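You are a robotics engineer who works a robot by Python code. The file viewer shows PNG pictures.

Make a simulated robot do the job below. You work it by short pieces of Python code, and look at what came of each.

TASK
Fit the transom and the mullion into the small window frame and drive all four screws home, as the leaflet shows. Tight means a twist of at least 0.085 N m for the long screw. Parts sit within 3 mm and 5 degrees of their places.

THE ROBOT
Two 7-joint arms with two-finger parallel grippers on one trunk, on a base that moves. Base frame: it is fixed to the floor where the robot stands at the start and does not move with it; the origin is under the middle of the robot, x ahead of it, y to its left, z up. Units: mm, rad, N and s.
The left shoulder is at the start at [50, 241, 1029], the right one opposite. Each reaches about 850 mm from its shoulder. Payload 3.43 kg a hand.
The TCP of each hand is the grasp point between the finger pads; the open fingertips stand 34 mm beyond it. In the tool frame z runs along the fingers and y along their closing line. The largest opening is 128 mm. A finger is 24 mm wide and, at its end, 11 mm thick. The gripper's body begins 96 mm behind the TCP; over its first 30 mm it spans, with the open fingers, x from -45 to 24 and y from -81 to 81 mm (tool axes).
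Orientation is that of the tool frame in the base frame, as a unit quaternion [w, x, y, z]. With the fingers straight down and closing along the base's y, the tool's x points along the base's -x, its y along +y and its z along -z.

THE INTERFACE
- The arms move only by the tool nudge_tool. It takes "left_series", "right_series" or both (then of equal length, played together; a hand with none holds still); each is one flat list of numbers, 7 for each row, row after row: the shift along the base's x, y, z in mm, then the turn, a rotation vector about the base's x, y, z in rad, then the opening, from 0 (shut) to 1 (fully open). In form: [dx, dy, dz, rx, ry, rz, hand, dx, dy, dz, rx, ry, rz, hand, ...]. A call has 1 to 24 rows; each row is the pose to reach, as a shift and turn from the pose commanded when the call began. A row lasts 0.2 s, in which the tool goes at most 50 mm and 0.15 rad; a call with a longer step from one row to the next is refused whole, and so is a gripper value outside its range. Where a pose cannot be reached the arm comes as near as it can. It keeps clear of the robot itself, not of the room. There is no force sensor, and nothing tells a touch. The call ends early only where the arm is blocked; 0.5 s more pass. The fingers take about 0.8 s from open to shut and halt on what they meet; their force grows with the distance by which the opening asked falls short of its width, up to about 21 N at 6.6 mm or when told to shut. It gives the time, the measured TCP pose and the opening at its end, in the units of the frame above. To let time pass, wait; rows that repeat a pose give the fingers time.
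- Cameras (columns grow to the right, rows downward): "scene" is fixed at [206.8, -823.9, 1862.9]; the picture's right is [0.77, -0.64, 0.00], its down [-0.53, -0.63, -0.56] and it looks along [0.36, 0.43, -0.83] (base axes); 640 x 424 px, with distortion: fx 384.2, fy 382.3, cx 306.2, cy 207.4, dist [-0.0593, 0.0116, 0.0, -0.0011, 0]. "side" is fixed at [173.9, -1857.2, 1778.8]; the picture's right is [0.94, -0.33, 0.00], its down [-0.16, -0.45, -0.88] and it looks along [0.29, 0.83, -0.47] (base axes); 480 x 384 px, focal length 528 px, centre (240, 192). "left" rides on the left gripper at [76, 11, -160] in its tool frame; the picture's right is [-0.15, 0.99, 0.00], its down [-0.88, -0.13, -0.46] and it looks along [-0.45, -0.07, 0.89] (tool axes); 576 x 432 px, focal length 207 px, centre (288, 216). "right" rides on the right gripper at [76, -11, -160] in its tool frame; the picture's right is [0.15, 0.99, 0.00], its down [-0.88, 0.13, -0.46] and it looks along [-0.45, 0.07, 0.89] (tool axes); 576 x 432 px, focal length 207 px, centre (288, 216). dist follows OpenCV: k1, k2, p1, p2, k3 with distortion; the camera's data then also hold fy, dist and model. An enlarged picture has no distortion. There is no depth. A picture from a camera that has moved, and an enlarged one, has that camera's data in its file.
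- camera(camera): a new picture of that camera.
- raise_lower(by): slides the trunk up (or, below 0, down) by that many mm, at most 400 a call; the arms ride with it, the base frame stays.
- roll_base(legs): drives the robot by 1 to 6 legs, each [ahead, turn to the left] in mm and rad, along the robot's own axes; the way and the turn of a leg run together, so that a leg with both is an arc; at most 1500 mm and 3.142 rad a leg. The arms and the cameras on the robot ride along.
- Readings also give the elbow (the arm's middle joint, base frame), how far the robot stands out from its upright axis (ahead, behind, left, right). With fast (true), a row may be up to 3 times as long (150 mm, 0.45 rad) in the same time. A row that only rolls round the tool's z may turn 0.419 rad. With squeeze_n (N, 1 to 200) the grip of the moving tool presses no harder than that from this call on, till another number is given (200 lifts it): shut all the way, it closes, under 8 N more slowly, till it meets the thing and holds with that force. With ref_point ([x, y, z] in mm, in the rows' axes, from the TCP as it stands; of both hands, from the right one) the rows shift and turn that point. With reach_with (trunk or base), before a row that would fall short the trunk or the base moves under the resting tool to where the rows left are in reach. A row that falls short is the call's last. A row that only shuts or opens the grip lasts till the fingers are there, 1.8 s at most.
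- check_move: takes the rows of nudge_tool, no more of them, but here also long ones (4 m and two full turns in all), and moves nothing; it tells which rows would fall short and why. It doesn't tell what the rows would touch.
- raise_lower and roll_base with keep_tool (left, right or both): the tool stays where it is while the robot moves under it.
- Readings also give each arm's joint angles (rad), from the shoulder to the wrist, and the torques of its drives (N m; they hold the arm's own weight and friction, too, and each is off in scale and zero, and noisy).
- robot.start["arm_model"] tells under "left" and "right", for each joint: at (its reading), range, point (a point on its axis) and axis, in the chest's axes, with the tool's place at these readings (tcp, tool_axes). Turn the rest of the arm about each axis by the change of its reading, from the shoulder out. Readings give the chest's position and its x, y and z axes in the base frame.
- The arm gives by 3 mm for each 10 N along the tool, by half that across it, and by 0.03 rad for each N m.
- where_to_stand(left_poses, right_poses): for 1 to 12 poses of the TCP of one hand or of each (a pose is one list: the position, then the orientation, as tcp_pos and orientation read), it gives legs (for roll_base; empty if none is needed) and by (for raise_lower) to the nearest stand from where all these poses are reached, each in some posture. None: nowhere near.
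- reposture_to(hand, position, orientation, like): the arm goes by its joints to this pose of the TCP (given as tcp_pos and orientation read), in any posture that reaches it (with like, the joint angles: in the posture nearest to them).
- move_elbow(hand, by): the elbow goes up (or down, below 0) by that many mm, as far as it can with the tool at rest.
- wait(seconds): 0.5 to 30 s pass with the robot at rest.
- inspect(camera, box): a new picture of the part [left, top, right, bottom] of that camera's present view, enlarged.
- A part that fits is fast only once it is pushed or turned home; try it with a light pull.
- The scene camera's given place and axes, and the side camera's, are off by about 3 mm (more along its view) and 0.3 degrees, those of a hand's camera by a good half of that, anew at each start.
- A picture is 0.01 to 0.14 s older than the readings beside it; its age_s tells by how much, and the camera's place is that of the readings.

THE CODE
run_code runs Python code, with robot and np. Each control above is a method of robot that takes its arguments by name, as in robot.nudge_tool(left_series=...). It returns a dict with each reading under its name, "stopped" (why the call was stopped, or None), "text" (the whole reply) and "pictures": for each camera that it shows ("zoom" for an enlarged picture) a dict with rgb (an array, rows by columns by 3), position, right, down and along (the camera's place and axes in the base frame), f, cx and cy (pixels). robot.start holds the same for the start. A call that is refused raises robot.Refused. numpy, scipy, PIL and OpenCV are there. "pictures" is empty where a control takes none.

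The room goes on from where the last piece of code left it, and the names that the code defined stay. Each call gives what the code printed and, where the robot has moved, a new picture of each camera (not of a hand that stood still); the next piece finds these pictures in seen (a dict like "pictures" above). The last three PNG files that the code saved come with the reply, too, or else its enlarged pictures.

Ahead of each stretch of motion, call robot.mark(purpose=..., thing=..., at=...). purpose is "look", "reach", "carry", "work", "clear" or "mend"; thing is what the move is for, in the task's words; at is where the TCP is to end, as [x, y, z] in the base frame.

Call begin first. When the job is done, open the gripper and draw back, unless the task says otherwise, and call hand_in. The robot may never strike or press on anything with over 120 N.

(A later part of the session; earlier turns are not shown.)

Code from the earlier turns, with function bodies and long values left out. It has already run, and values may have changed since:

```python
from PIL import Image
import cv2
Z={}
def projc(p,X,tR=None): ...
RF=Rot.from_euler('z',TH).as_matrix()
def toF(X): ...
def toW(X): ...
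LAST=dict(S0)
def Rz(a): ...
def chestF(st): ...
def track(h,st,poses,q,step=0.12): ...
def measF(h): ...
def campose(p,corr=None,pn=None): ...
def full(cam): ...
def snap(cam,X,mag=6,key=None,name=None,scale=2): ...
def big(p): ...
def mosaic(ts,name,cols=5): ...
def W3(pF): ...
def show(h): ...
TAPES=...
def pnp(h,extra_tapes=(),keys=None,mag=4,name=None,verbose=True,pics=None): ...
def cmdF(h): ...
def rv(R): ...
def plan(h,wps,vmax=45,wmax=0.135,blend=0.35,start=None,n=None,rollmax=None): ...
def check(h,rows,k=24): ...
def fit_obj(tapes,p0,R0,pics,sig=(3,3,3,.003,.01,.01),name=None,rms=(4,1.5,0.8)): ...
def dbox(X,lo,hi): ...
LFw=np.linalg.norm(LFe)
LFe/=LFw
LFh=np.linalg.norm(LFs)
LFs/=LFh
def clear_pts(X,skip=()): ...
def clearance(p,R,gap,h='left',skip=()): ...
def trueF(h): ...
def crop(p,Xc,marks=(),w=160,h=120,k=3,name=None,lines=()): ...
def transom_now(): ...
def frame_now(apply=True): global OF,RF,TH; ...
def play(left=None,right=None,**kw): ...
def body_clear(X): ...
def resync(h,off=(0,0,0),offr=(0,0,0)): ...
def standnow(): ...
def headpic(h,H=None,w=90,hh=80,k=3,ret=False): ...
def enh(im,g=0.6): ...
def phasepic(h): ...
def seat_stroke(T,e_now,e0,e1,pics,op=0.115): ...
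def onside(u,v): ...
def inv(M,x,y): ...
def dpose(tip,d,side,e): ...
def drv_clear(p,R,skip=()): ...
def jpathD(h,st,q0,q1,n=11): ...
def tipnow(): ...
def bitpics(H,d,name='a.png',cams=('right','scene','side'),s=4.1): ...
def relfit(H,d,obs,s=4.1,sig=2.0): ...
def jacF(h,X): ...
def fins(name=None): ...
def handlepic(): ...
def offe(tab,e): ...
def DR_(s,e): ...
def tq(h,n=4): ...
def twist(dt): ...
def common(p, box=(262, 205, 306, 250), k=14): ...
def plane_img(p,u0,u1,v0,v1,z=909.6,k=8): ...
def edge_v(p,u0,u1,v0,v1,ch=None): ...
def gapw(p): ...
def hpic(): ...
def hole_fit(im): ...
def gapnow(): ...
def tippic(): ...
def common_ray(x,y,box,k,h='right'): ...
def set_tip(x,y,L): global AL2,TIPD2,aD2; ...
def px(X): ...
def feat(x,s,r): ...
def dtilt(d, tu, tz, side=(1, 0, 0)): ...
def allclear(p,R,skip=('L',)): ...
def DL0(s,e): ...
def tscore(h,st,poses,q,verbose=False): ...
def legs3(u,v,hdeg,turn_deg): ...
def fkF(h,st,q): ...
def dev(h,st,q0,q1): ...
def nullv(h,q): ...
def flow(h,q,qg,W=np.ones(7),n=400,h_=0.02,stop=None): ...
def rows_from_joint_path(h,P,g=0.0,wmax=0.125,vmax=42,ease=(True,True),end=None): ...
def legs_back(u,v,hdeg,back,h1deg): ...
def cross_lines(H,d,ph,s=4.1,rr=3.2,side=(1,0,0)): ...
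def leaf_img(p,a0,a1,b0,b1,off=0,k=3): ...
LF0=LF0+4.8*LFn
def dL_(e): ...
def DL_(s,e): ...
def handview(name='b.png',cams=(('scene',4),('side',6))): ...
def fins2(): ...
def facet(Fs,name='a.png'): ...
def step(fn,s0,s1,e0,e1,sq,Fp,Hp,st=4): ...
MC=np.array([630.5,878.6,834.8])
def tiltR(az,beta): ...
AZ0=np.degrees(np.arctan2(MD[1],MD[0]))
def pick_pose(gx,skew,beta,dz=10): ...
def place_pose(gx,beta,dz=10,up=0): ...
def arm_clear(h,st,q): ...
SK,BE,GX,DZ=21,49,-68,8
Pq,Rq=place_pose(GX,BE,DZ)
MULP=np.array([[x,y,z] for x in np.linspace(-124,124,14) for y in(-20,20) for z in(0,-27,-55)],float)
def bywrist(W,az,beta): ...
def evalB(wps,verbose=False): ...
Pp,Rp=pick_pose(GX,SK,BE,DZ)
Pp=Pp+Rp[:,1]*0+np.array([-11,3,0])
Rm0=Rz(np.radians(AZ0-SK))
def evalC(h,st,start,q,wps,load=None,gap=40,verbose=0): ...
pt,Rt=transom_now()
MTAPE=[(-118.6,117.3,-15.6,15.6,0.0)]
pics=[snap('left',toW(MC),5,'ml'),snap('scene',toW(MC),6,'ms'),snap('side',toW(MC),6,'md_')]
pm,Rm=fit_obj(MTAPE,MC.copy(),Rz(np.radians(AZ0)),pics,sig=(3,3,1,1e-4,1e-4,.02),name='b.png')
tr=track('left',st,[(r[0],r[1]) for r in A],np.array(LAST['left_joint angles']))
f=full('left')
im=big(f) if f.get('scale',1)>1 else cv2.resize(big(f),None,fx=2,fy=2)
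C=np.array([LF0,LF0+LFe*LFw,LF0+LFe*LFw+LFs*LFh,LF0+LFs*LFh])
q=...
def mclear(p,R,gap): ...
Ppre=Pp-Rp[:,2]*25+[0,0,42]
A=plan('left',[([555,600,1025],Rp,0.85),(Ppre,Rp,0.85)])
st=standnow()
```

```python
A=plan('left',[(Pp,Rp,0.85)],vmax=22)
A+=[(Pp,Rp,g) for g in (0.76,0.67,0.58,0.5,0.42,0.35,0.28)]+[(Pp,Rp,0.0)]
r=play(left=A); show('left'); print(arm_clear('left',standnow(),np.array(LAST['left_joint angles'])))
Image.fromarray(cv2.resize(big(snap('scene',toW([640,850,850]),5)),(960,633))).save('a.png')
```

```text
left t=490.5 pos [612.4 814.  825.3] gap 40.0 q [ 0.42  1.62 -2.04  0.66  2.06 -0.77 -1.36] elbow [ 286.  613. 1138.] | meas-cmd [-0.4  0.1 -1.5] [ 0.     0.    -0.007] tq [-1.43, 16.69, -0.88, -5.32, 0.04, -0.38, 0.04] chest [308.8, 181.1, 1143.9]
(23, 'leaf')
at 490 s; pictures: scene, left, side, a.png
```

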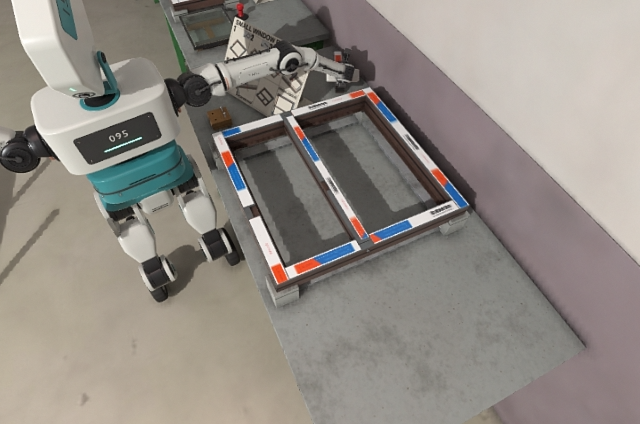

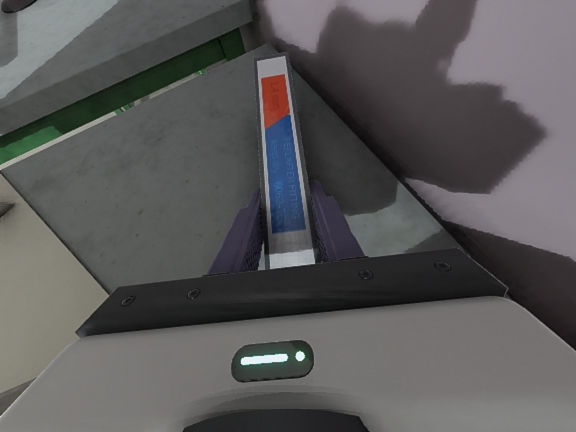

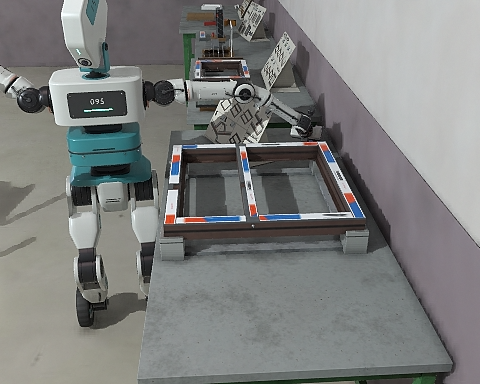

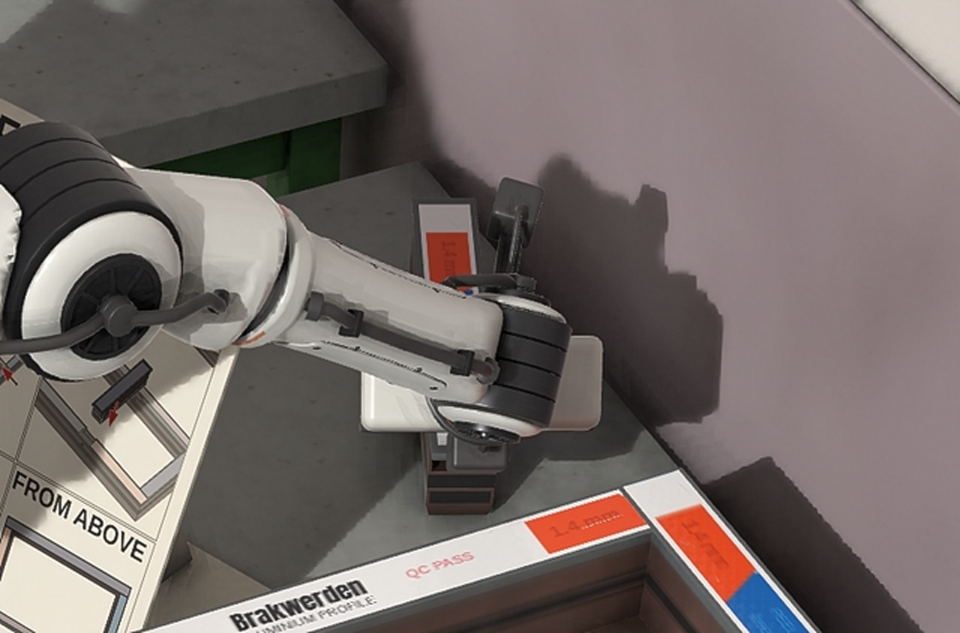

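```python
MT=Rp.T@(Rm0@np.array([-GX,0,DZ])); MR=Rp.T@Rm0     # mullion pose in the tool frame
def mul_fit(extra=(),sig=(4,4,4,.03,.03,.03),name=None,rms=(6,2,0.8)):
    global MT,MR
    t,R=trueF('left'); p0=t+R@MT; R0=R@MR
    pics=[snap('left',toW(p0+R0@[x,0,0]),3.5) for x in(95,10,-70)]+list(extra)
    p1,R1=fit_obj(MTAPE,p0,R0,pics,sig=sig,name=name,rms=rms)
    dT=R.T@(p1-t); dRm=R.T@R1; print('in hand',dT.round(2),'change',(dT-MT).round(2),rv(dRm@MR.T).round(4),'| world',p1.round(2),rv(R1@Rz(np.arctan2(R1[1,0],R1[0,0])).T).round(4),np.degrees(np.arctan2(R1[1,0],R1[0,0])).round(2)); MT,MR=dT,dRm; return p1,R1
mul_fit(name='b.png')
robot.mark(purpose='carry',thing='mullion',at=W3(Pq))
r=play(left=plan('left',[(Pp+[-7,-10,75],Rp,0.0)],vmax=25)); show('left'); mul_fit();
```

```text
obj [638.91 866.39 839.29] [0.002 0.    0.   ] sd [0.22 0.49 0.15] [0.004 0.007 0.   ] [('left', 82, 0.03), ('left', 96, 0.03), ('left', 56, 0.05)]
in hand [49.41  0.19 36.39] change [-1.24  0.19 -9.68] [0.001 0.001 0.   ] | world [638.91 866.39 839.29] [-0.     0.002 -0.   ] 65.95
left t=492.0 pos [604.9 803.7 900. ] gap 40.1 q [ 0.43  1.88 -1.76  0.92  1.75 -0.9  -1.29] elbow [ 274.  637. 1212.] | meas-cmd [-0.9 -0.2 -1.8] [-0.002  0.001 -0.003] tq [-2.83, 18.09, 0.4, -6.16, -0.9, -0.4, 0.12] chest [309.2, 181.1, 1143.9]
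obj [629.35 857.44 914.05] [ 0. -0.  0.] sd [0.21 0.49 0.15] [0.004 0.007 0.   ] [('left', 82, 0.03), ('left', 94, 0.03), ('left', 58, 0.05)]
in hand [49.3   0.19 36.32] change [-0.1   0.   -0.07] [-0.  0. -0.] | world [629.35 857.44 914.05] [-0.001  0.001 -0.   ] 66.1
at 492 s; pictures: scene, left, side, b.png
```

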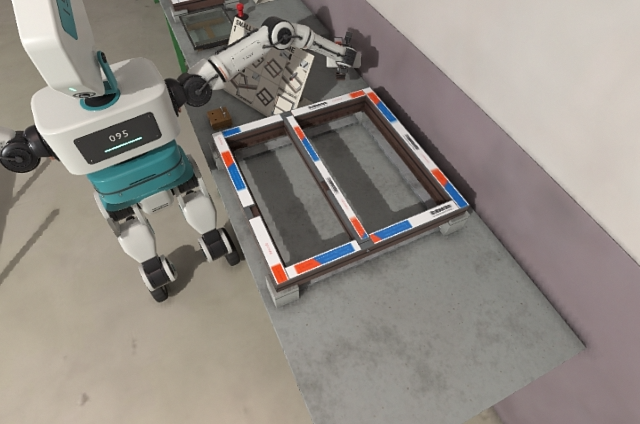

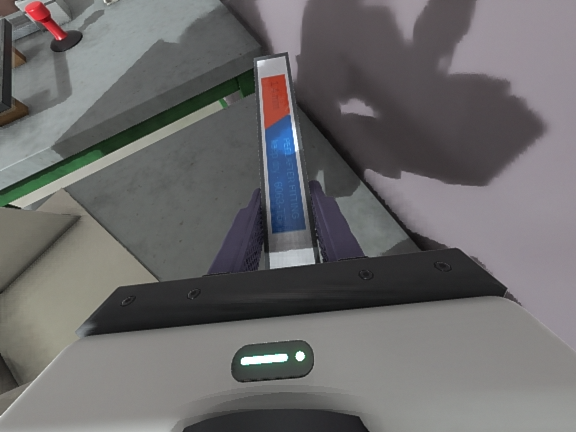

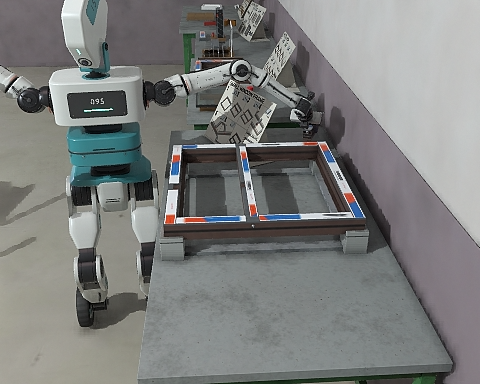

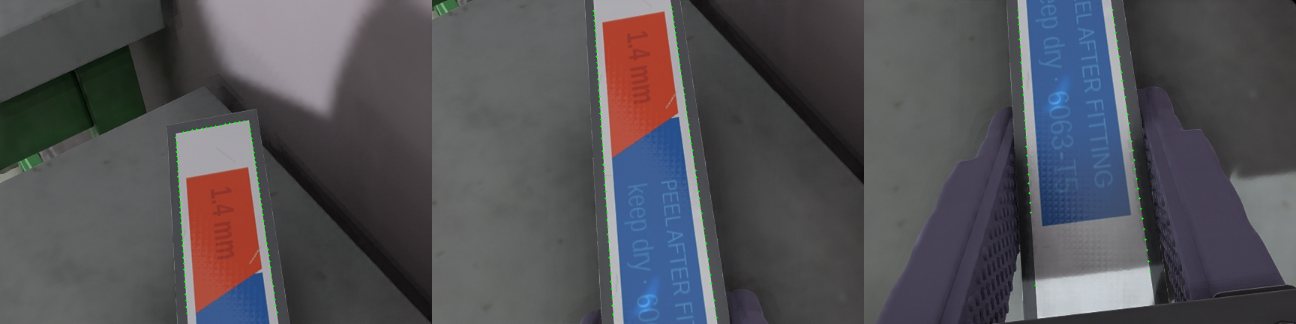

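```python
def rect_obj(p,p0,R0,x0,x1,y0,y1,k=8,z=0):
    X,Y=np.meshgrid(np.arange(x0,x1,1/k),np.arange(y0,y1,1/k)); P=p0+np.stack([X,Y,np.full_like(X,z)],-1).reshape(-1,3)@R0.T; q=projc(p,toW(P)).reshape(*X.shape,2).astype(np.float32)
    return cv2.remap(big(p),q[...,0],q[...,1],cv2.INTER_CUBIC)
for w in (15.6,15.8,16.0,16.2):
    for (a,b) in ((-118.6,117.3),):
        print(w,end=' '); pm2,Rm2=fit_obj([(a,b,-w,w,0.0)],pm,Rm,[Z['ml'],Z['ms'],Z['md_']],sig=(3,3,1,1e-4,1e-4,.02))
```

```text
15.6 obj [629.97 878.11 834.12] [-0. -0.  0.] sd [0.15 0.27 0.16] [0.    0.    0.001] [('left', 184, 0.26), ('scene', 170, 0.66), ('side', 134, 0.61)]
15.8 obj [630.2  878.58 833.75] [-0.    -0.    -0.001] sd [0.13 0.26 0.15] [0.    0.    0.001] [('left', 183, 0.45), ('scene', 170, 0.54), ('side', 134, 0.37)]
16.0 obj [630.32 878.85 833.54] [-0.    -0.    -0.001] sd [0.11 0.24 0.13] [0.    0.    0.001] [('left', 185, 0.27), ('scene', 171, 0.34), ('side', 133, 0.14)]
16.2 obj [630.39 878.98 833.45] [-0.     0.    -0.001] sd [0.12 0.24 0.12] [0.    0.    0.001] [('left', 185, 0.13), ('scene', 171, 0.36), ('side', 133, 0.16)]
at 492 s; pictures: none, as the robot has not moved
```

```python
MTAPE=[(-118.6,117.3,-16.1,16.1,0.0)]
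p1,R1=mul_fit(); p1,R1=mul_fit()
pf=snap('left',toW(p1+R1@[118,0,0]),6,'mfar')
im1=enh(rect_obj(pf,p1,R1,95,135,-28,28,10),0.7)
pm2,Rm2=fit_obj(MTAPE,pm,Rm,[Z['ml']],sig=(3,3,0.01,1e-4,1e-4,.02)); im2=enh(rect_obj(Z['ml'],pm2,Rm2,-135,-95,-28,28,10),0.7)
pm3,Rm3=fit_obj(MTAPE,pm,Rm,[Z['ms']],sig=(3,3,0.01,1e-4,1e-4,.02)); im3=enh(rect_obj(Z['ms'],pm3,Rm3,-135,-95,-28,28,10),0.7); im4=enh(rect_obj(Z['ms'],pm3,Rm3,95,135,-28,28,10),0.7)
mosaic([im1,im4,im2,im3],'a.png',4)
```

```text
obj [632.13 864.58 909.45] [ 0.    -0.001 -0.   ] sd [0.22 0.5  0.16] [0.004 0.007 0.   ] [('left', 85, 0.04), ('left', 97, 0.05), ('left', 54, 0.04)]
in hand [50.87 -0.15 45.11] change [ 1.57 -0.34  8.79] [-0.001  0.001 -0.001] | world [632.13 864.58 909.45] [-0.001 -0.     0.   ] 66.1
obj [632.18 864.68 909.4 ] [0.    0.001 0.   ] sd [0.22 0.5  0.15] [0.004 0.007 0.   ] [('left', 85, 0.03), ('left', 98, 0.04), ('left', 63, 0.05)]
in hand [50.91 -0.15 45.23] change [ 0.04 -0.    0.11] [ 0.001 -0.     0.001] | world [632.18 864.68 909.4 ] [-0.001  0.001 -0.   ] 66.1
obj [629.49 878.06 834.15] [-0. -0.  0.] sd [0.06 0.17 0.01] [0.    0.    0.001] [('left', 184, 0.07)]
obj [630.33 879.85 834.15] [-0.    -0.    -0.002] sd [0.09 0.33 0.01] [0.    0.    0.001] [('scene', 171, 0.03)]
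at 492 s; pictures: a.png
```

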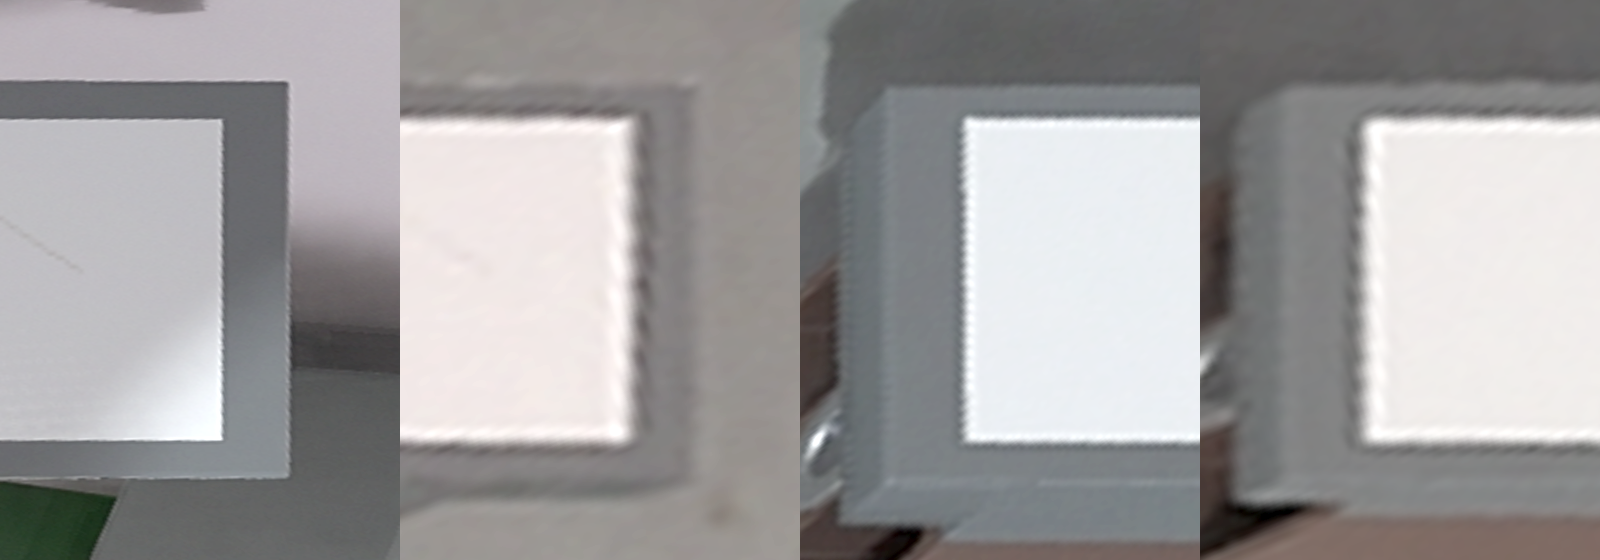

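```python
frame_now(); pt,Rt=transom_now()
pa=snap('scene',toW([28,248,910]),6,'nF'); pb=snap('scene',toW([268,248,910]),6,'nT')
def grid(im,u0,v0,k,step=10):
    im=im.copy()
    for u in range(int(np.ceil(u0/step))*step,int(u0+im.shape[1]/k),step): cv2.line(im,(int((u-u0)*k),0),(int((u-u0)*k),10),(0,255,0),1); cv2.putText(im,str(u),(int((u-u0)*k)-10,24),0,0.4,(0,255,0),1)
    for v in range(int(np.ceil(v0/step))*step,int(v0+im.shape[0]/k),step): cv2.line(im,(0,int((v-v0)*k)),(10,int((v-v0)*k)),(0,255,0),1); cv2.putText(im,str(v),(12,int((v-v0)*k)+4),0,0.4,(0,255,0),1)
    return im
mosaic([grid(enh(plane_img(pa,-10,60,210,290,909.5,10)),-10,210,10),grid(enh(plane_img(pb,240,310,210,290,909.4,10)),240,210,10)],'a.png',2)
```

```text
obj [320.01 308.     0.  ] [ 0.  0. -0.] sd [0.03 0.03 0.01] [0. 0. 0.] [('scene', 215, 0.2), ('scene', 300, 0.42), ('scene', 195, 0.22), ('scene', 242, 0.26), ('scene', 295, 0.48), ('scene', 249, 0.18), ('scene', 166, 0.26), ('side', 147, 0.26), ('side', 229, 0.24), ('side', 234, 0.19)]
obj [279.26 308.6  909.5 ] [ 0. -0.  0.] sd [0.04 0.34 0.01] [0. 0. 0.] [('scene', 87, 0.18), ('scene', 129, 0.22)]
at 492 s; pictures: b.png, a.png
```

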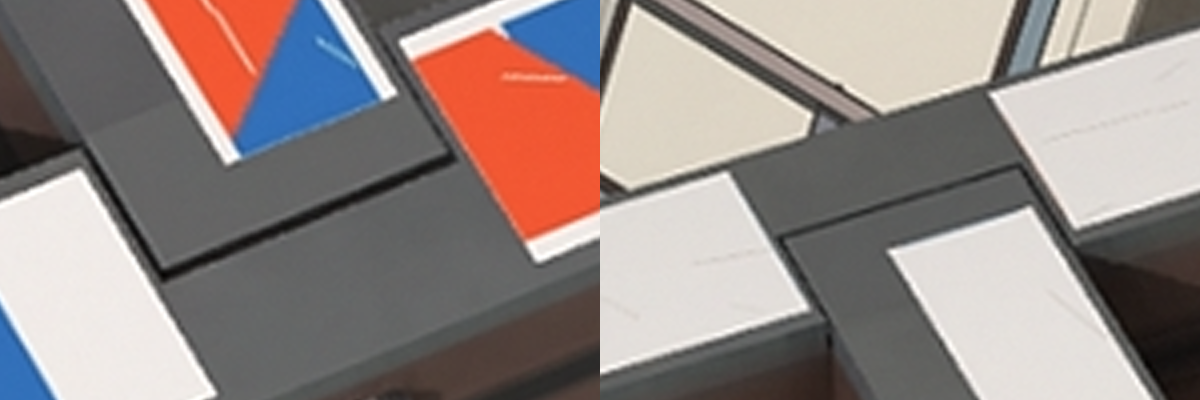

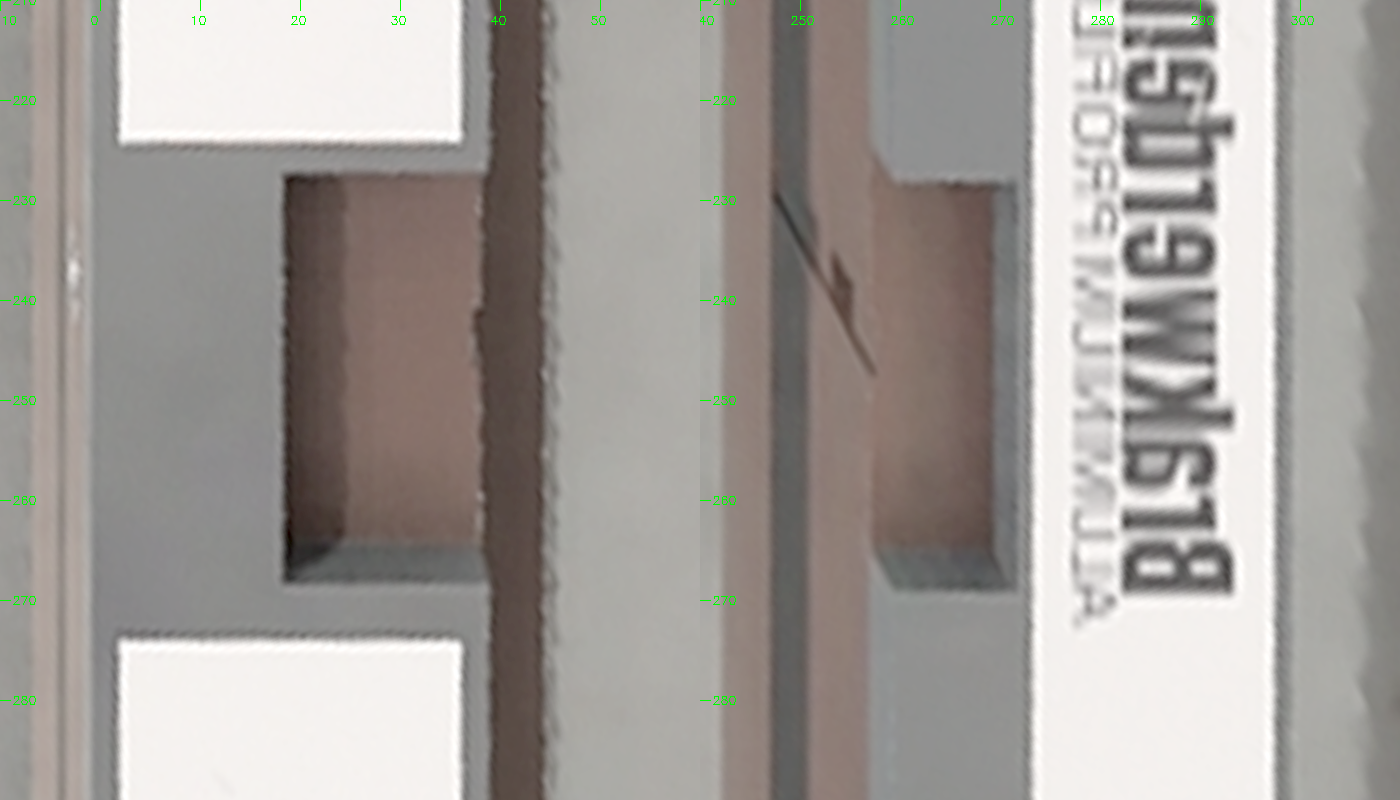

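```python
MX0=-0.9
def mpose(u,v,z,az=180.19):
    Rm_=Rz(np.radians(az)); R=Rm_@MR.T; return np.array([u,v,z])-Rm_@[MX0,0,0]-R@MT,R
MUL=(MULP+[MX0,0,0])@MR.T+MT
st=standnow(); q0=np.array(LAST['left_joint angles']); p0,R0=cmdF('left'); PRE=mpose(145,248.2,990)
for W1,W2,az2 in (([310,270,1165],[285,260,1165],140),([330,270,1165],[300,330,1165],150),([300,260,1165],[300,300,1165],130),([280,250,1165],[330,330,1165],160)):
    wps=[bywrist([490,480,1168],66,BE),bywrist(W1,70,BE),bywrist(W2,az2,BE),PRE]
    m,q,B=evalC('left',st,(p0,R0),q0,wps); print(W1,W2,m,q,len(B),min(clear_pts(MUL@R.T+p,('mullion',)) for p,R,g in B)); check('left',B)
```

```text
[310, 270, 1165] [285, 260, 1165] 0.03 [-0.68  1.96  0.22  1.23  2.83 -1.6   1.09] 27 (25.0, 'F')
check left every row is in reach
[330, 270, 1165] [300, 330, 1165] 0.03 [-0.68  1.96  0.22  1.23  2.83 -1.6   1.09] 27 (25.0, 'F')
check left every row is in reach
[300, 260, 1165] [300, 300, 1165] 0.03 [-0.68  1.96  0.22  1.23  2.83 -1.6   1.09] 27 (25.0, 'F')
check left every row is in reach
[280, 250, 1165] [330, 330, 1165] 0.03 [-0.68  1.96  0.22  1.23  2.83 -1.6   1.09] 29 (25.0, 'F')
check left every row is in reach
at 492 s; pictures: scene, side
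```

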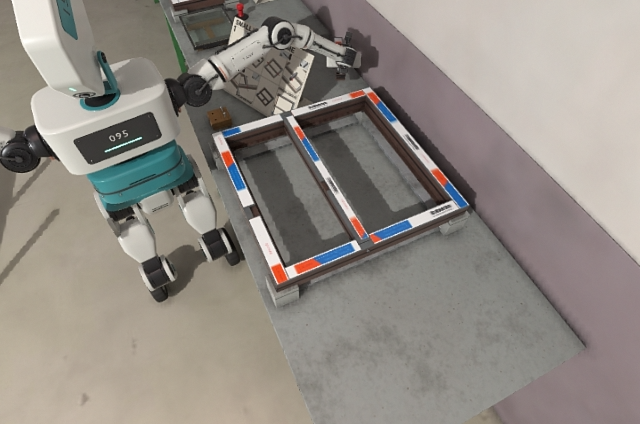

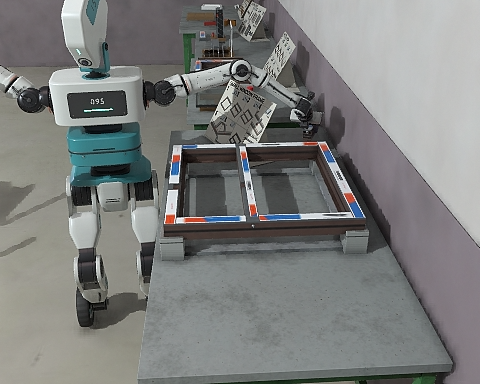

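```python
wps=[bywrist([490,480,1168],66,BE),bywrist([315,270,1168],70,BE),bywrist([295,270,1165],140,BE),PRE]
B=plan('left',[(*w,0.0) for w in wps],vmax=42,wmax=0.125); c,Rc=chestF(st)
tr=track('left',st,[(r[0],r[1]) for r in B],q0)
cl=[(clear_pts(MUL@R.T+p,('mullion',)),round(float(body_clear(((MUL@R.T+p)-c)@Rc).min())),min(clearance(p,R,40,'left',('mullion',)))) for p,R,g in B]
print(min(x[0] for x in cl),min(x[1] for x in cl),min(x[2] for x in cl),[x[0] for x in cl])
if min(x[0] for x in cl)[0]>20 and min(x[1] for x in cl)>40:
    r=play(left=B); show('left')
```

```text
(25.0, 'F') 102 (56.1, 'leaf') [(46.5, 'wall'), (52.5, 'wall'), (57.8, 'jBL'), (31.4, 'L'), (33.7, 'L'), (48.1, 'L'), (55.6, 'L'), (56.8, 'L'), (56.9, 'L'), (56.9, 'L'), (50.5, 'leaf'), (52.8, 'leaf'), (55.6, 'leaf'), (56.6, 'L'), (55.9, 'T'), (55.6, 'T'), (55.3, 'T'), (55.0, 'T'), (54.7, 'T'), (54.4, 'T'), (55.3, 'F'), (52.4, 'F'), (49.4, 'F'), (45.1, 'F'), (40.0, 'F'), (34.8, 'F'), (29.6, 'T'), (26.1, 'T'), (25.0, 'F')]
left t=498.8 pos [210.2 249.4 978.9] gap 40.1 q [-0.72  1.9   0.34  1.25  2.74 -1.61  1.15] elbow [ 279.  516. 1214.] | meas-cmd [-1.4  0.8 -2.5] [ 0.002 -0.002 -0.001] tq [9.08, 9.95, 6.35, -1.9, 1.48, -0.6, 0.08] chest [308.8, 178.8, 1144.6]
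at 499 s; pictures: scene, left, side
```

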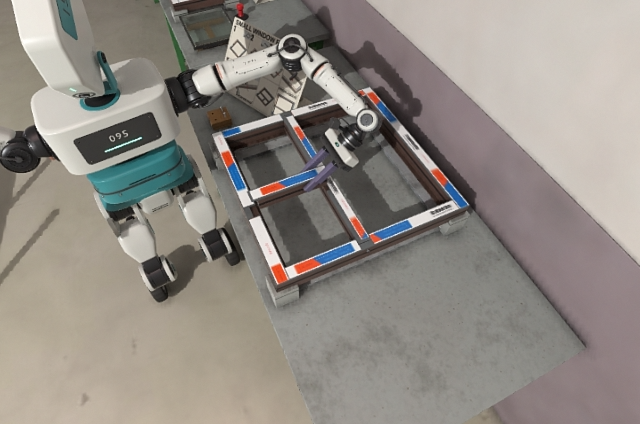

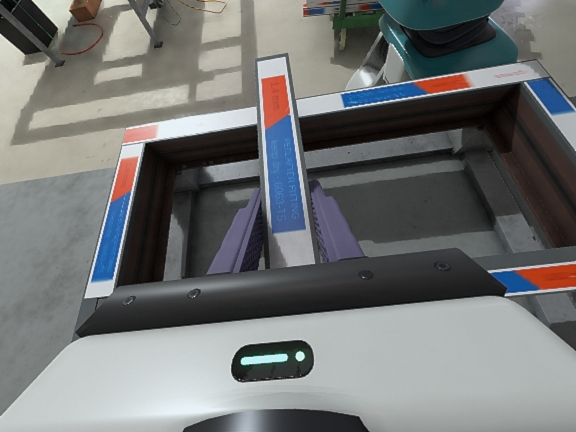

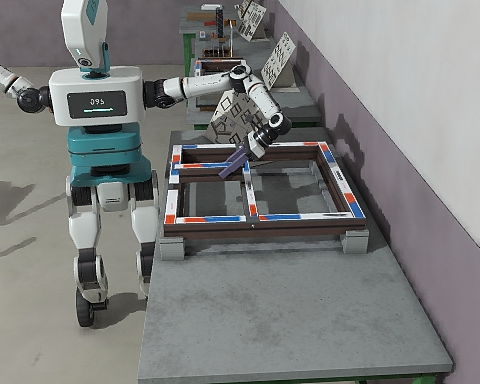

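```python
print(MTAPE,MT,MR)
show('left'); show('right')
pn=pnp('left')
```

```text
[(-118.6, 117.3, -16.1, 16.1, 0.0)] [50.911 -0.155 45.226] [[ 0.657  0.     0.753]
 [-0.    -1.     0.001]
 [ 0.753 -0.    -0.657]]
left t=498.8 pos [210.2 249.4 978.9] gap 40.1 q [-0.72  1.9   0.34  1.25  2.74 -1.61  1.15] elbow [ 279.  516. 1214.] | meas-cmd [-1.4  0.8 -2.5] [ 0.002 -0.002 -0.001] tq [9.08, 9.95, 6.35, -1.9, 1.48, -0.6, 0.08] chest [308.8, 178.8, 1144.6]
right t=498.8 pos [-850.3  245.7 1046.3] gap 29.1 q [ 0.36  2.31 -0.6   2.21  1.27 -1.3  -0.05] elbow [-737.  546. 1339.] | meas-cmd [ 0.4 -1.2 -0.5] [ 0.     0.002 -0.006] tq [3.33, 8.51, 4.82, -3.77, -0.82, -0.54, -0.1] chest [308.8, 178.8, 1144.6]
pnp left N 837 med 0.2 pn [-1.08 -0.84  0.38] [-0.001 -0.002  0.001] sd [0.14 0.2  0.13] [0.001 0.001 0.001]
   true [211.98 249.03 980.69] true-meas [ 1.78 -0.39  1.79] [-0.001 -0.004  0.   ] true-cmd [ 0.33  0.46 -0.69] [ 0.    -0.006 -0.001]
at 499 s; pictures: 1189_zoom.png, 1190_zoom.png, 1191_zoom.png
```

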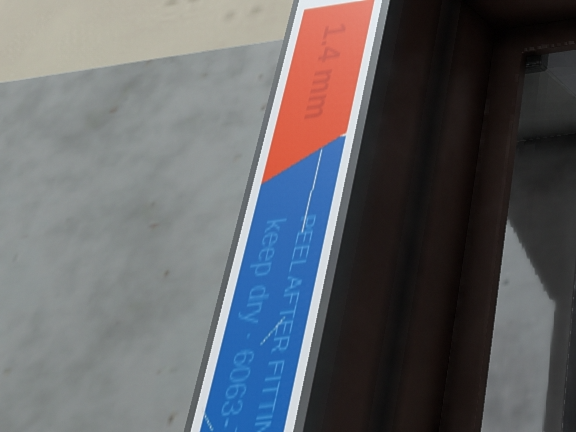

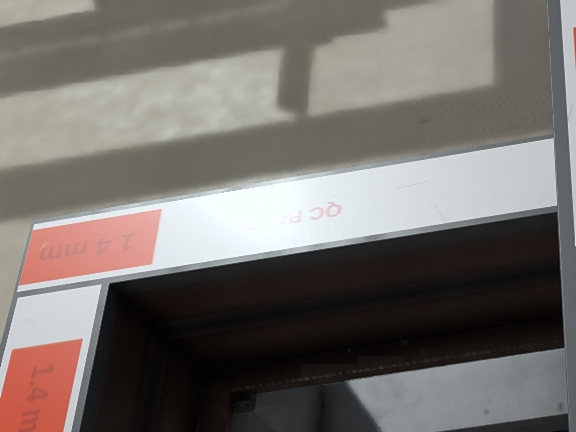

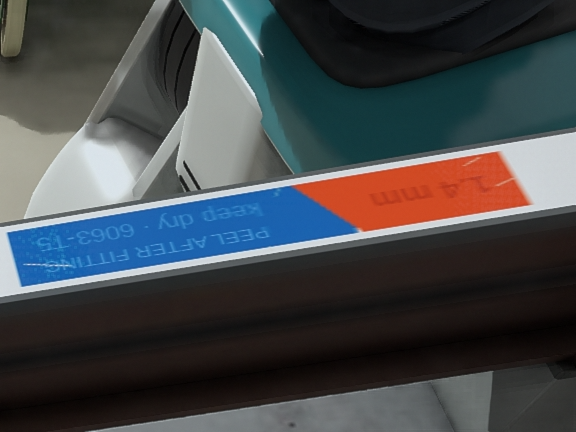

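```python
ex=[snap('scene',toW([145,248,990]),5,name='a.png'),snap('side',toW([145,248,960]),6,name='b.png')]
p1,R1=mul_fit(extra=ex[:1],name='c.png')
print('MX0',MX0, 'centre',(p1+R1@[MX0,0,0]).round(2))
for x in (-125.2,125.2): print((p1+R1@[MX0+x,0,0]).round(2),(p1+R1@[MX0+x,0,-55]).round(2))
```

```text
obj [144.98 248.78 988.59] [ 0.002 -0.002 -0.001] sd [0.15 0.02 0.07] [0.004 0.001 0.   ] [('left', 85, 0.08), ('left', 99, 0.07), ('left', 57, 0.04), ('scene', 162, 0.08)]
in hand [50.3  -0.11 44.96] change [-0.61  0.05 -0.26] [-0.002 -0.002 -0.001] | world [144.98 248.78 988.59] [ 0.002 -0.008  0.   ] -179.92
MX0 -0.9 centre [145.88 248.79 988.6 ]
[271.08 248.97 989.6 ] [271.52 249.09 934.6 ]
[ 20.69 248.6  987.59] [ 21.13 248.72 932.59]
at 499 s; pictures: a.png, b.png, c.png
```

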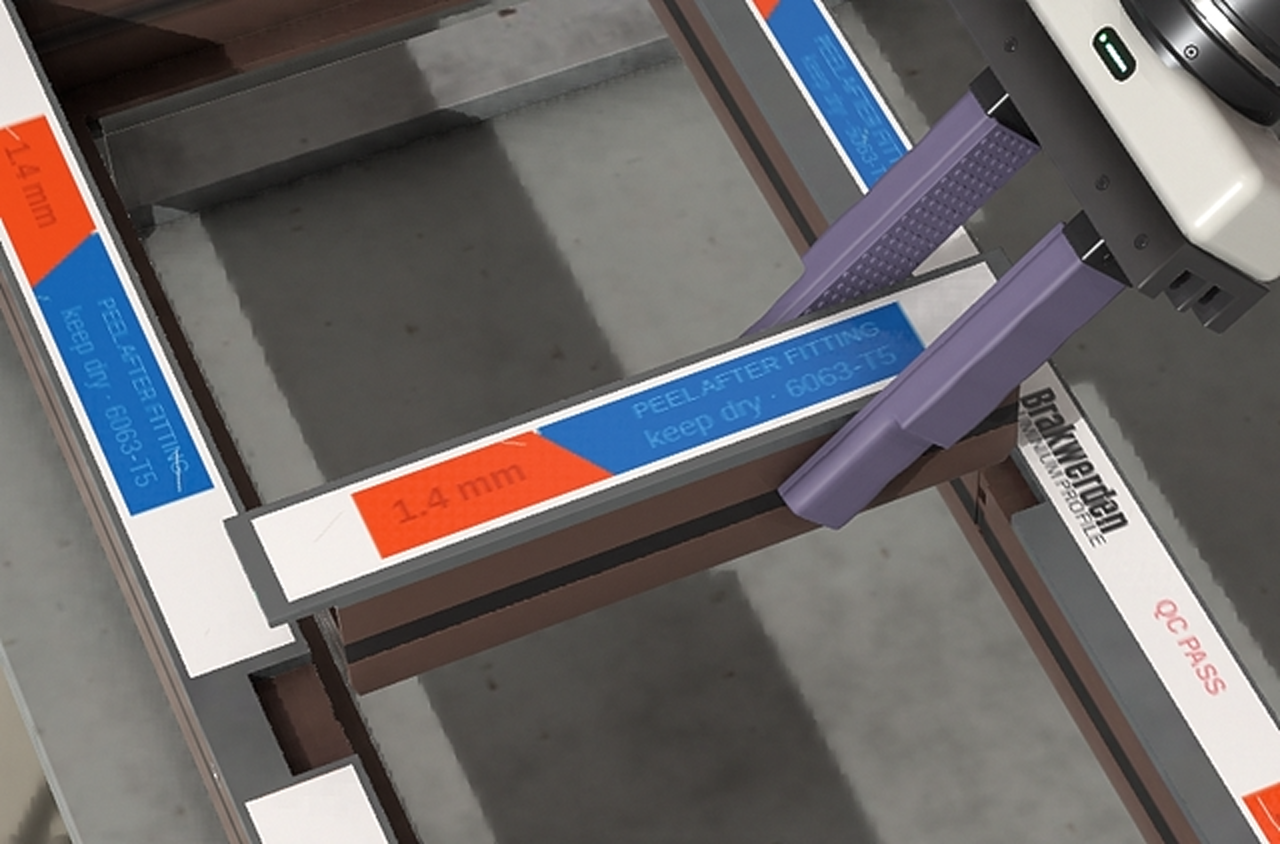

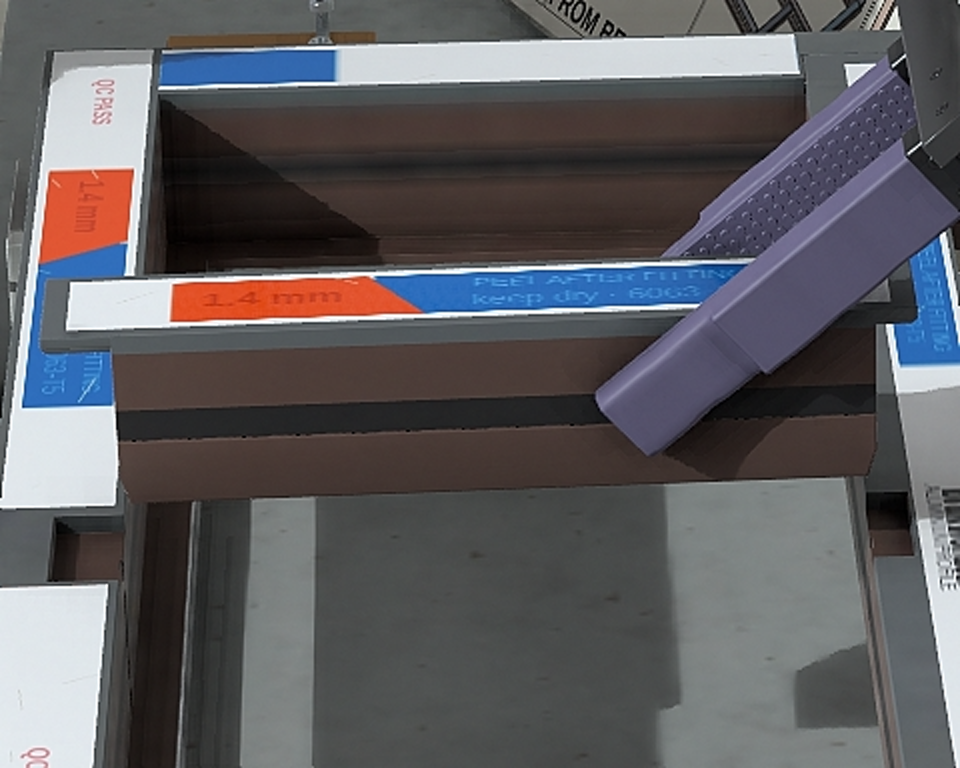

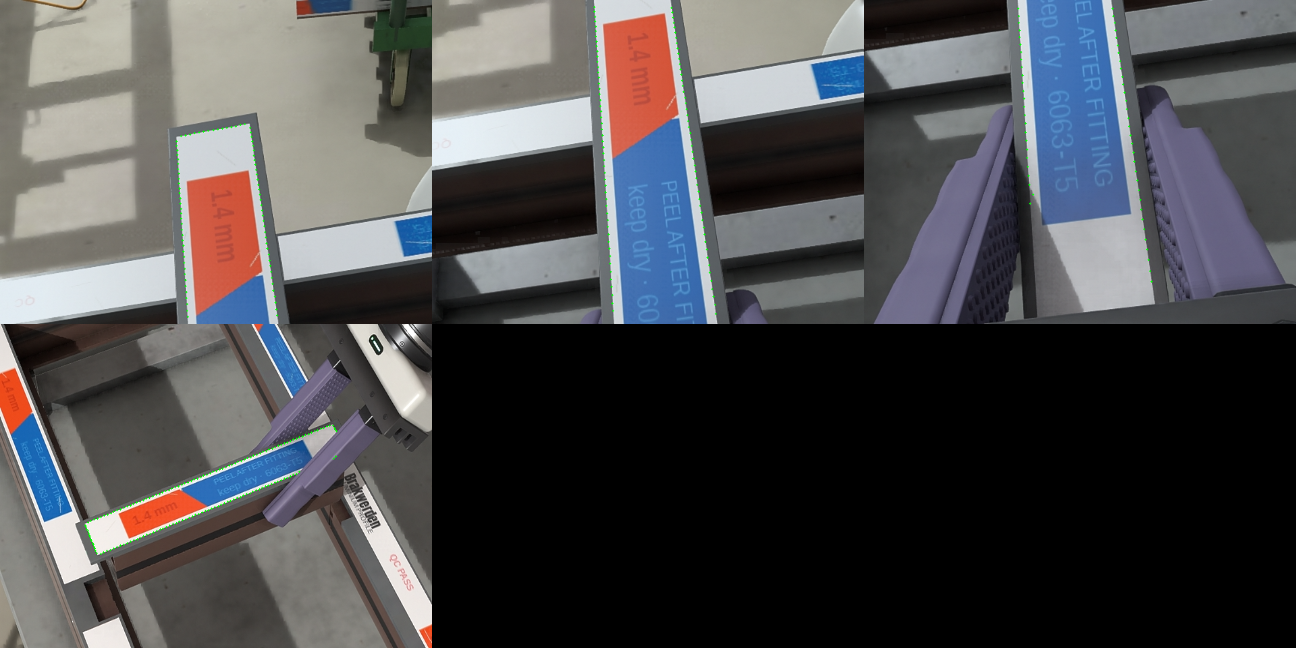

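```python
ps=ex[1]
t,R=campose(ps)
def onv(p,xy,v0):
    t,R=campose(p); s=p['scale']; u=(np.array(xy,float)+0.5)/s-0.5
    d=R@[(u[0]-p['cx'])/p['f'],(u[1]-p['cy'])/p.get('fy',p['f']),1]
    tF=toF(t); dF=d@RF; k=(v0-tF[1])/dF[1]; return tF+k*dF
for nm,xy,v in [('tab front',(42,345),228.9),('tab back',(916,312),228.9),('body front',(113,360),228.9),('body front low',(119,468),228.9),('cham',(131,501),228.9),('body back',(877,330),228.9),('body back low',(876,448),228.9),('cham',(868,475),228.9)]:
    print(nm,onv(ps,xy,v).round(1))
```

```text
tab front [ 21.4 228.9 984.9]
tab back [271.3 228.9 987.9]
body front [ 41.3 228.9 979.5]
body front low [ 41.1 228.9 944.9]
cham [ 44.  228.9 934.1]
body back [260.1 228.9 982.5]
body back low [259.9 228.9 944.5]
cham [257.6 228.9 935.7]
at 499 s; pictures: none, as the robot has not moved
```

```python
def onz(p,xy,z0):
    t,R=campose(p); s=p['scale']; u=(np.array(xy,float)+0.5)/s-0.5
    d=R@[(u[0]-p['cx'])/p['f'],(u[1]-p['cy'])/p.get('fy',p['f']),1]
    tF=toF(t); dF=d@RF; k=(z0-tF[2])/dF[2]; return tF+k*dF
pz=snap('side',toW([45,248,920]),12,name='a.png'); pz2=snap('side',toW([260,248,920]),12,name='b.png')
t1,M1=crop(pz,[40,240,920],w=200,h=200,k=2,lines=[(np.array([[39,200,909.7],[39,300,909.7]]),(0,255,0)),(np.array([[41.2,228.9,980],[41.2,228.9,909.7]]),(255,255,0))])
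t2,M2=crop(pz2,[260,240,920],w=200,h=200,k=2,lines=[(np.array([[259.3,200,909.7],[259.3,300,909.7]]),(0,255,0)),(np.array([[260,228.9,980],[260,228.9,909.7]]),(255,255,0))])
mosaic([t1,t2],'c.png',2)
```

```text
at 499 s; pictures: a.png, b.png, c.png
```

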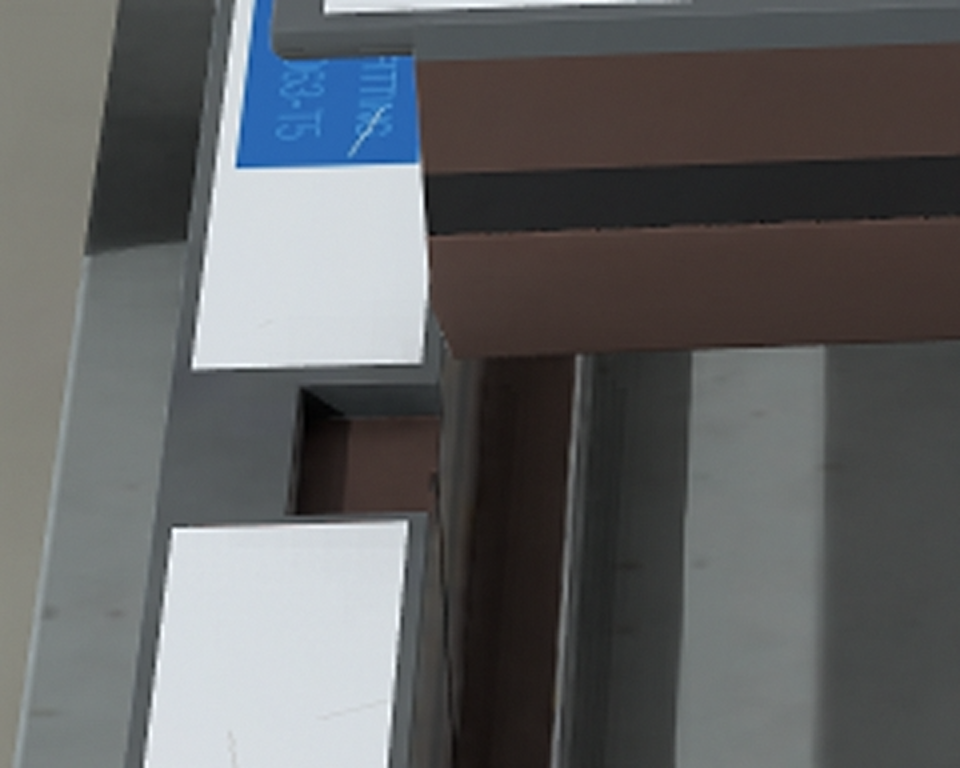

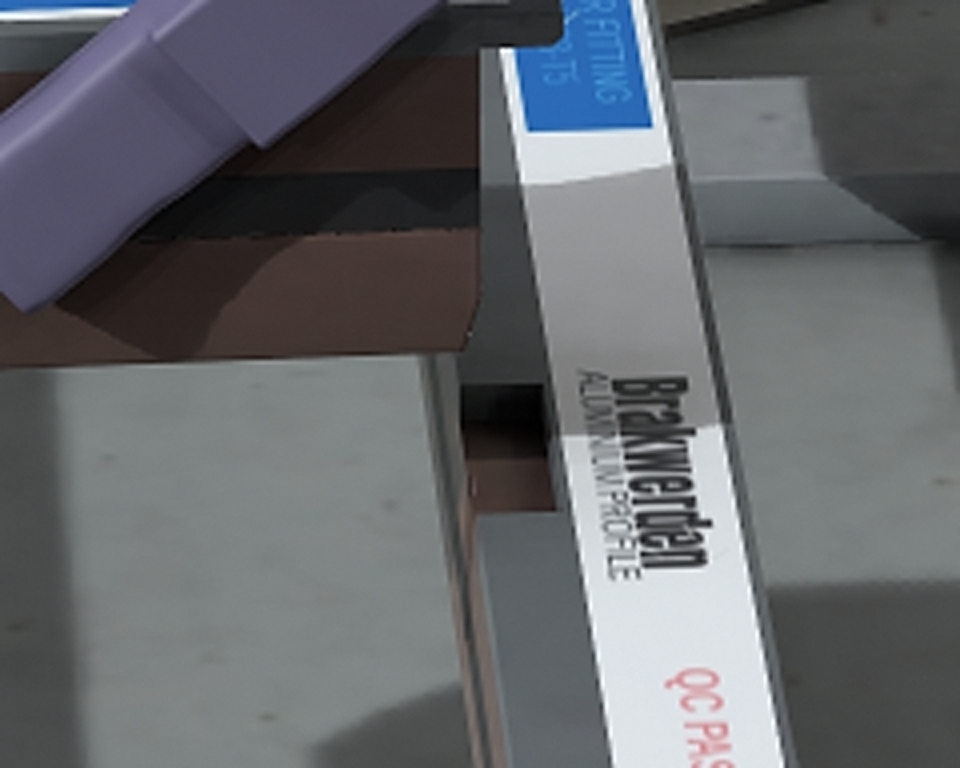

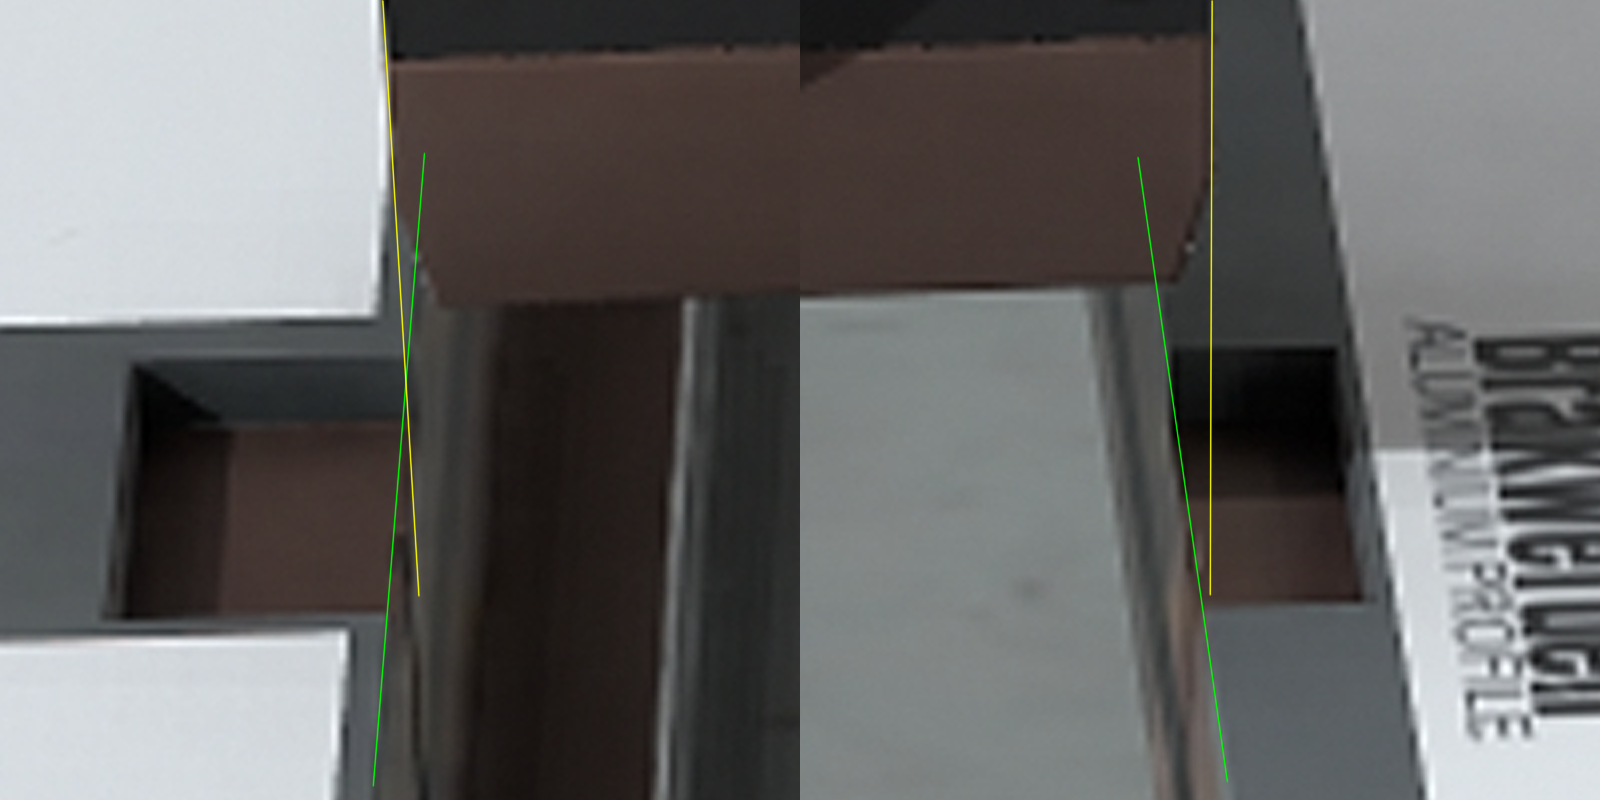

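```python
def mcmd(u,v,z,az=180.19):
    pt,Rt=mpose(u,v,z,az); t,R=trueF('left'); pc,Rc=cmdF('left')
    return pc+(pt-t),(Rt@R.T)@Rc
A=mcmd(144.7,248.2,972); B=mcmd(144.7,248.2,921)
rows=plan('left',[(*A,0),(*B,0)],vmax=9)
print(len(rows)); t_=check('left',rows+[(*mcmd(144.7,248.2,906),0)])
```

```text
10
check left every row is in reach
at 499 s; pictures: scene, side
```

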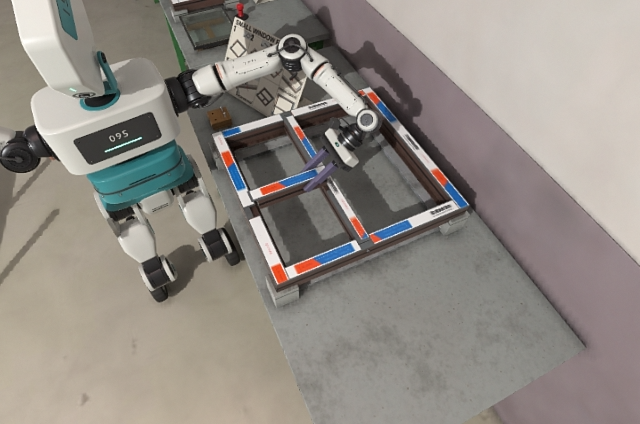

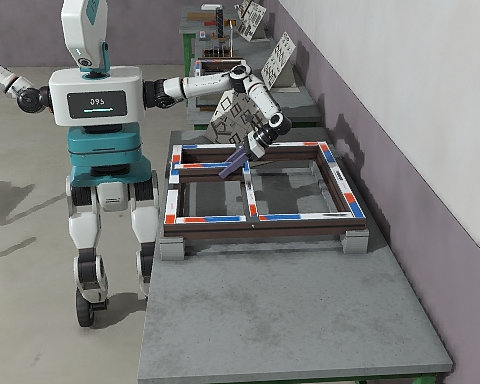

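```python
robot.mark(purpose='carry',thing='mullion',at=toW(mcmd(144.7,248.2,909.5)[0]).round(0).tolist())
r=play(left=rows); show('left')
pn=pnp('left')
ex=[snap('scene',toW([145,248,921]),5,name='a.png'),snap('side',toW([145,248,910]),6,name='b.png')]
p1,R1=mul_fit(extra=ex[:1],name='c.png')
for x in (-125.2,125.2): print((p1+R1@[MX0+x,0,0]).round(2))
```

```text
left t=501.1 pos [211.2 248.5 912.2] gap 40.1 q [-0.96  1.93  0.38  1.21  2.81 -1.5   0.99] elbow [ 280.  498. 1196.] | meas-cmd [ 0.8  0.5 -1. ] [-0.003 -0.004 -0.003] tq [9.78, 7.59, 5.82, -2.19, 1.27, -0.66, 0.05] chest [308.7, 178.8, 1144.6]
pnp left N 566 med 0.19 pn [-0.51 -0.38  0.26] [-0.001  0.     0.001] sd [0.13 0.19 0.07] [0.001 0.001 0.001]
   true [211.65 248.39 913.  ] true-meas [ 0.48 -0.14  0.8 ] [ 0.001 -0.001 -0.   ] true-cmd [ 1.25  0.31 -0.25] [-0.002 -0.005 -0.003]
obj [144.82 248.18 921.73] [ 0.003 -0.001 -0.   ] sd [0.15 0.02 0.08] [0.005 0.001 0.   ] [('left', 85, 0.13), ('left', 98, 0.13), ('left', 57, 0.09), ('scene', 162, 0.12)]
in hand [50.4  -0.09 44.74] change [ 0.1   0.01 -0.22] [-0.002 -0.001 -0.002] | world [144.82 248.18 921.73] [ 0. -0.  0.] -179.9
[270.92 248.4  921.74]
[ 20.52 247.96 921.72]
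at 501 s; pictures: scene, left, side, a.png, b.png, c.png
```

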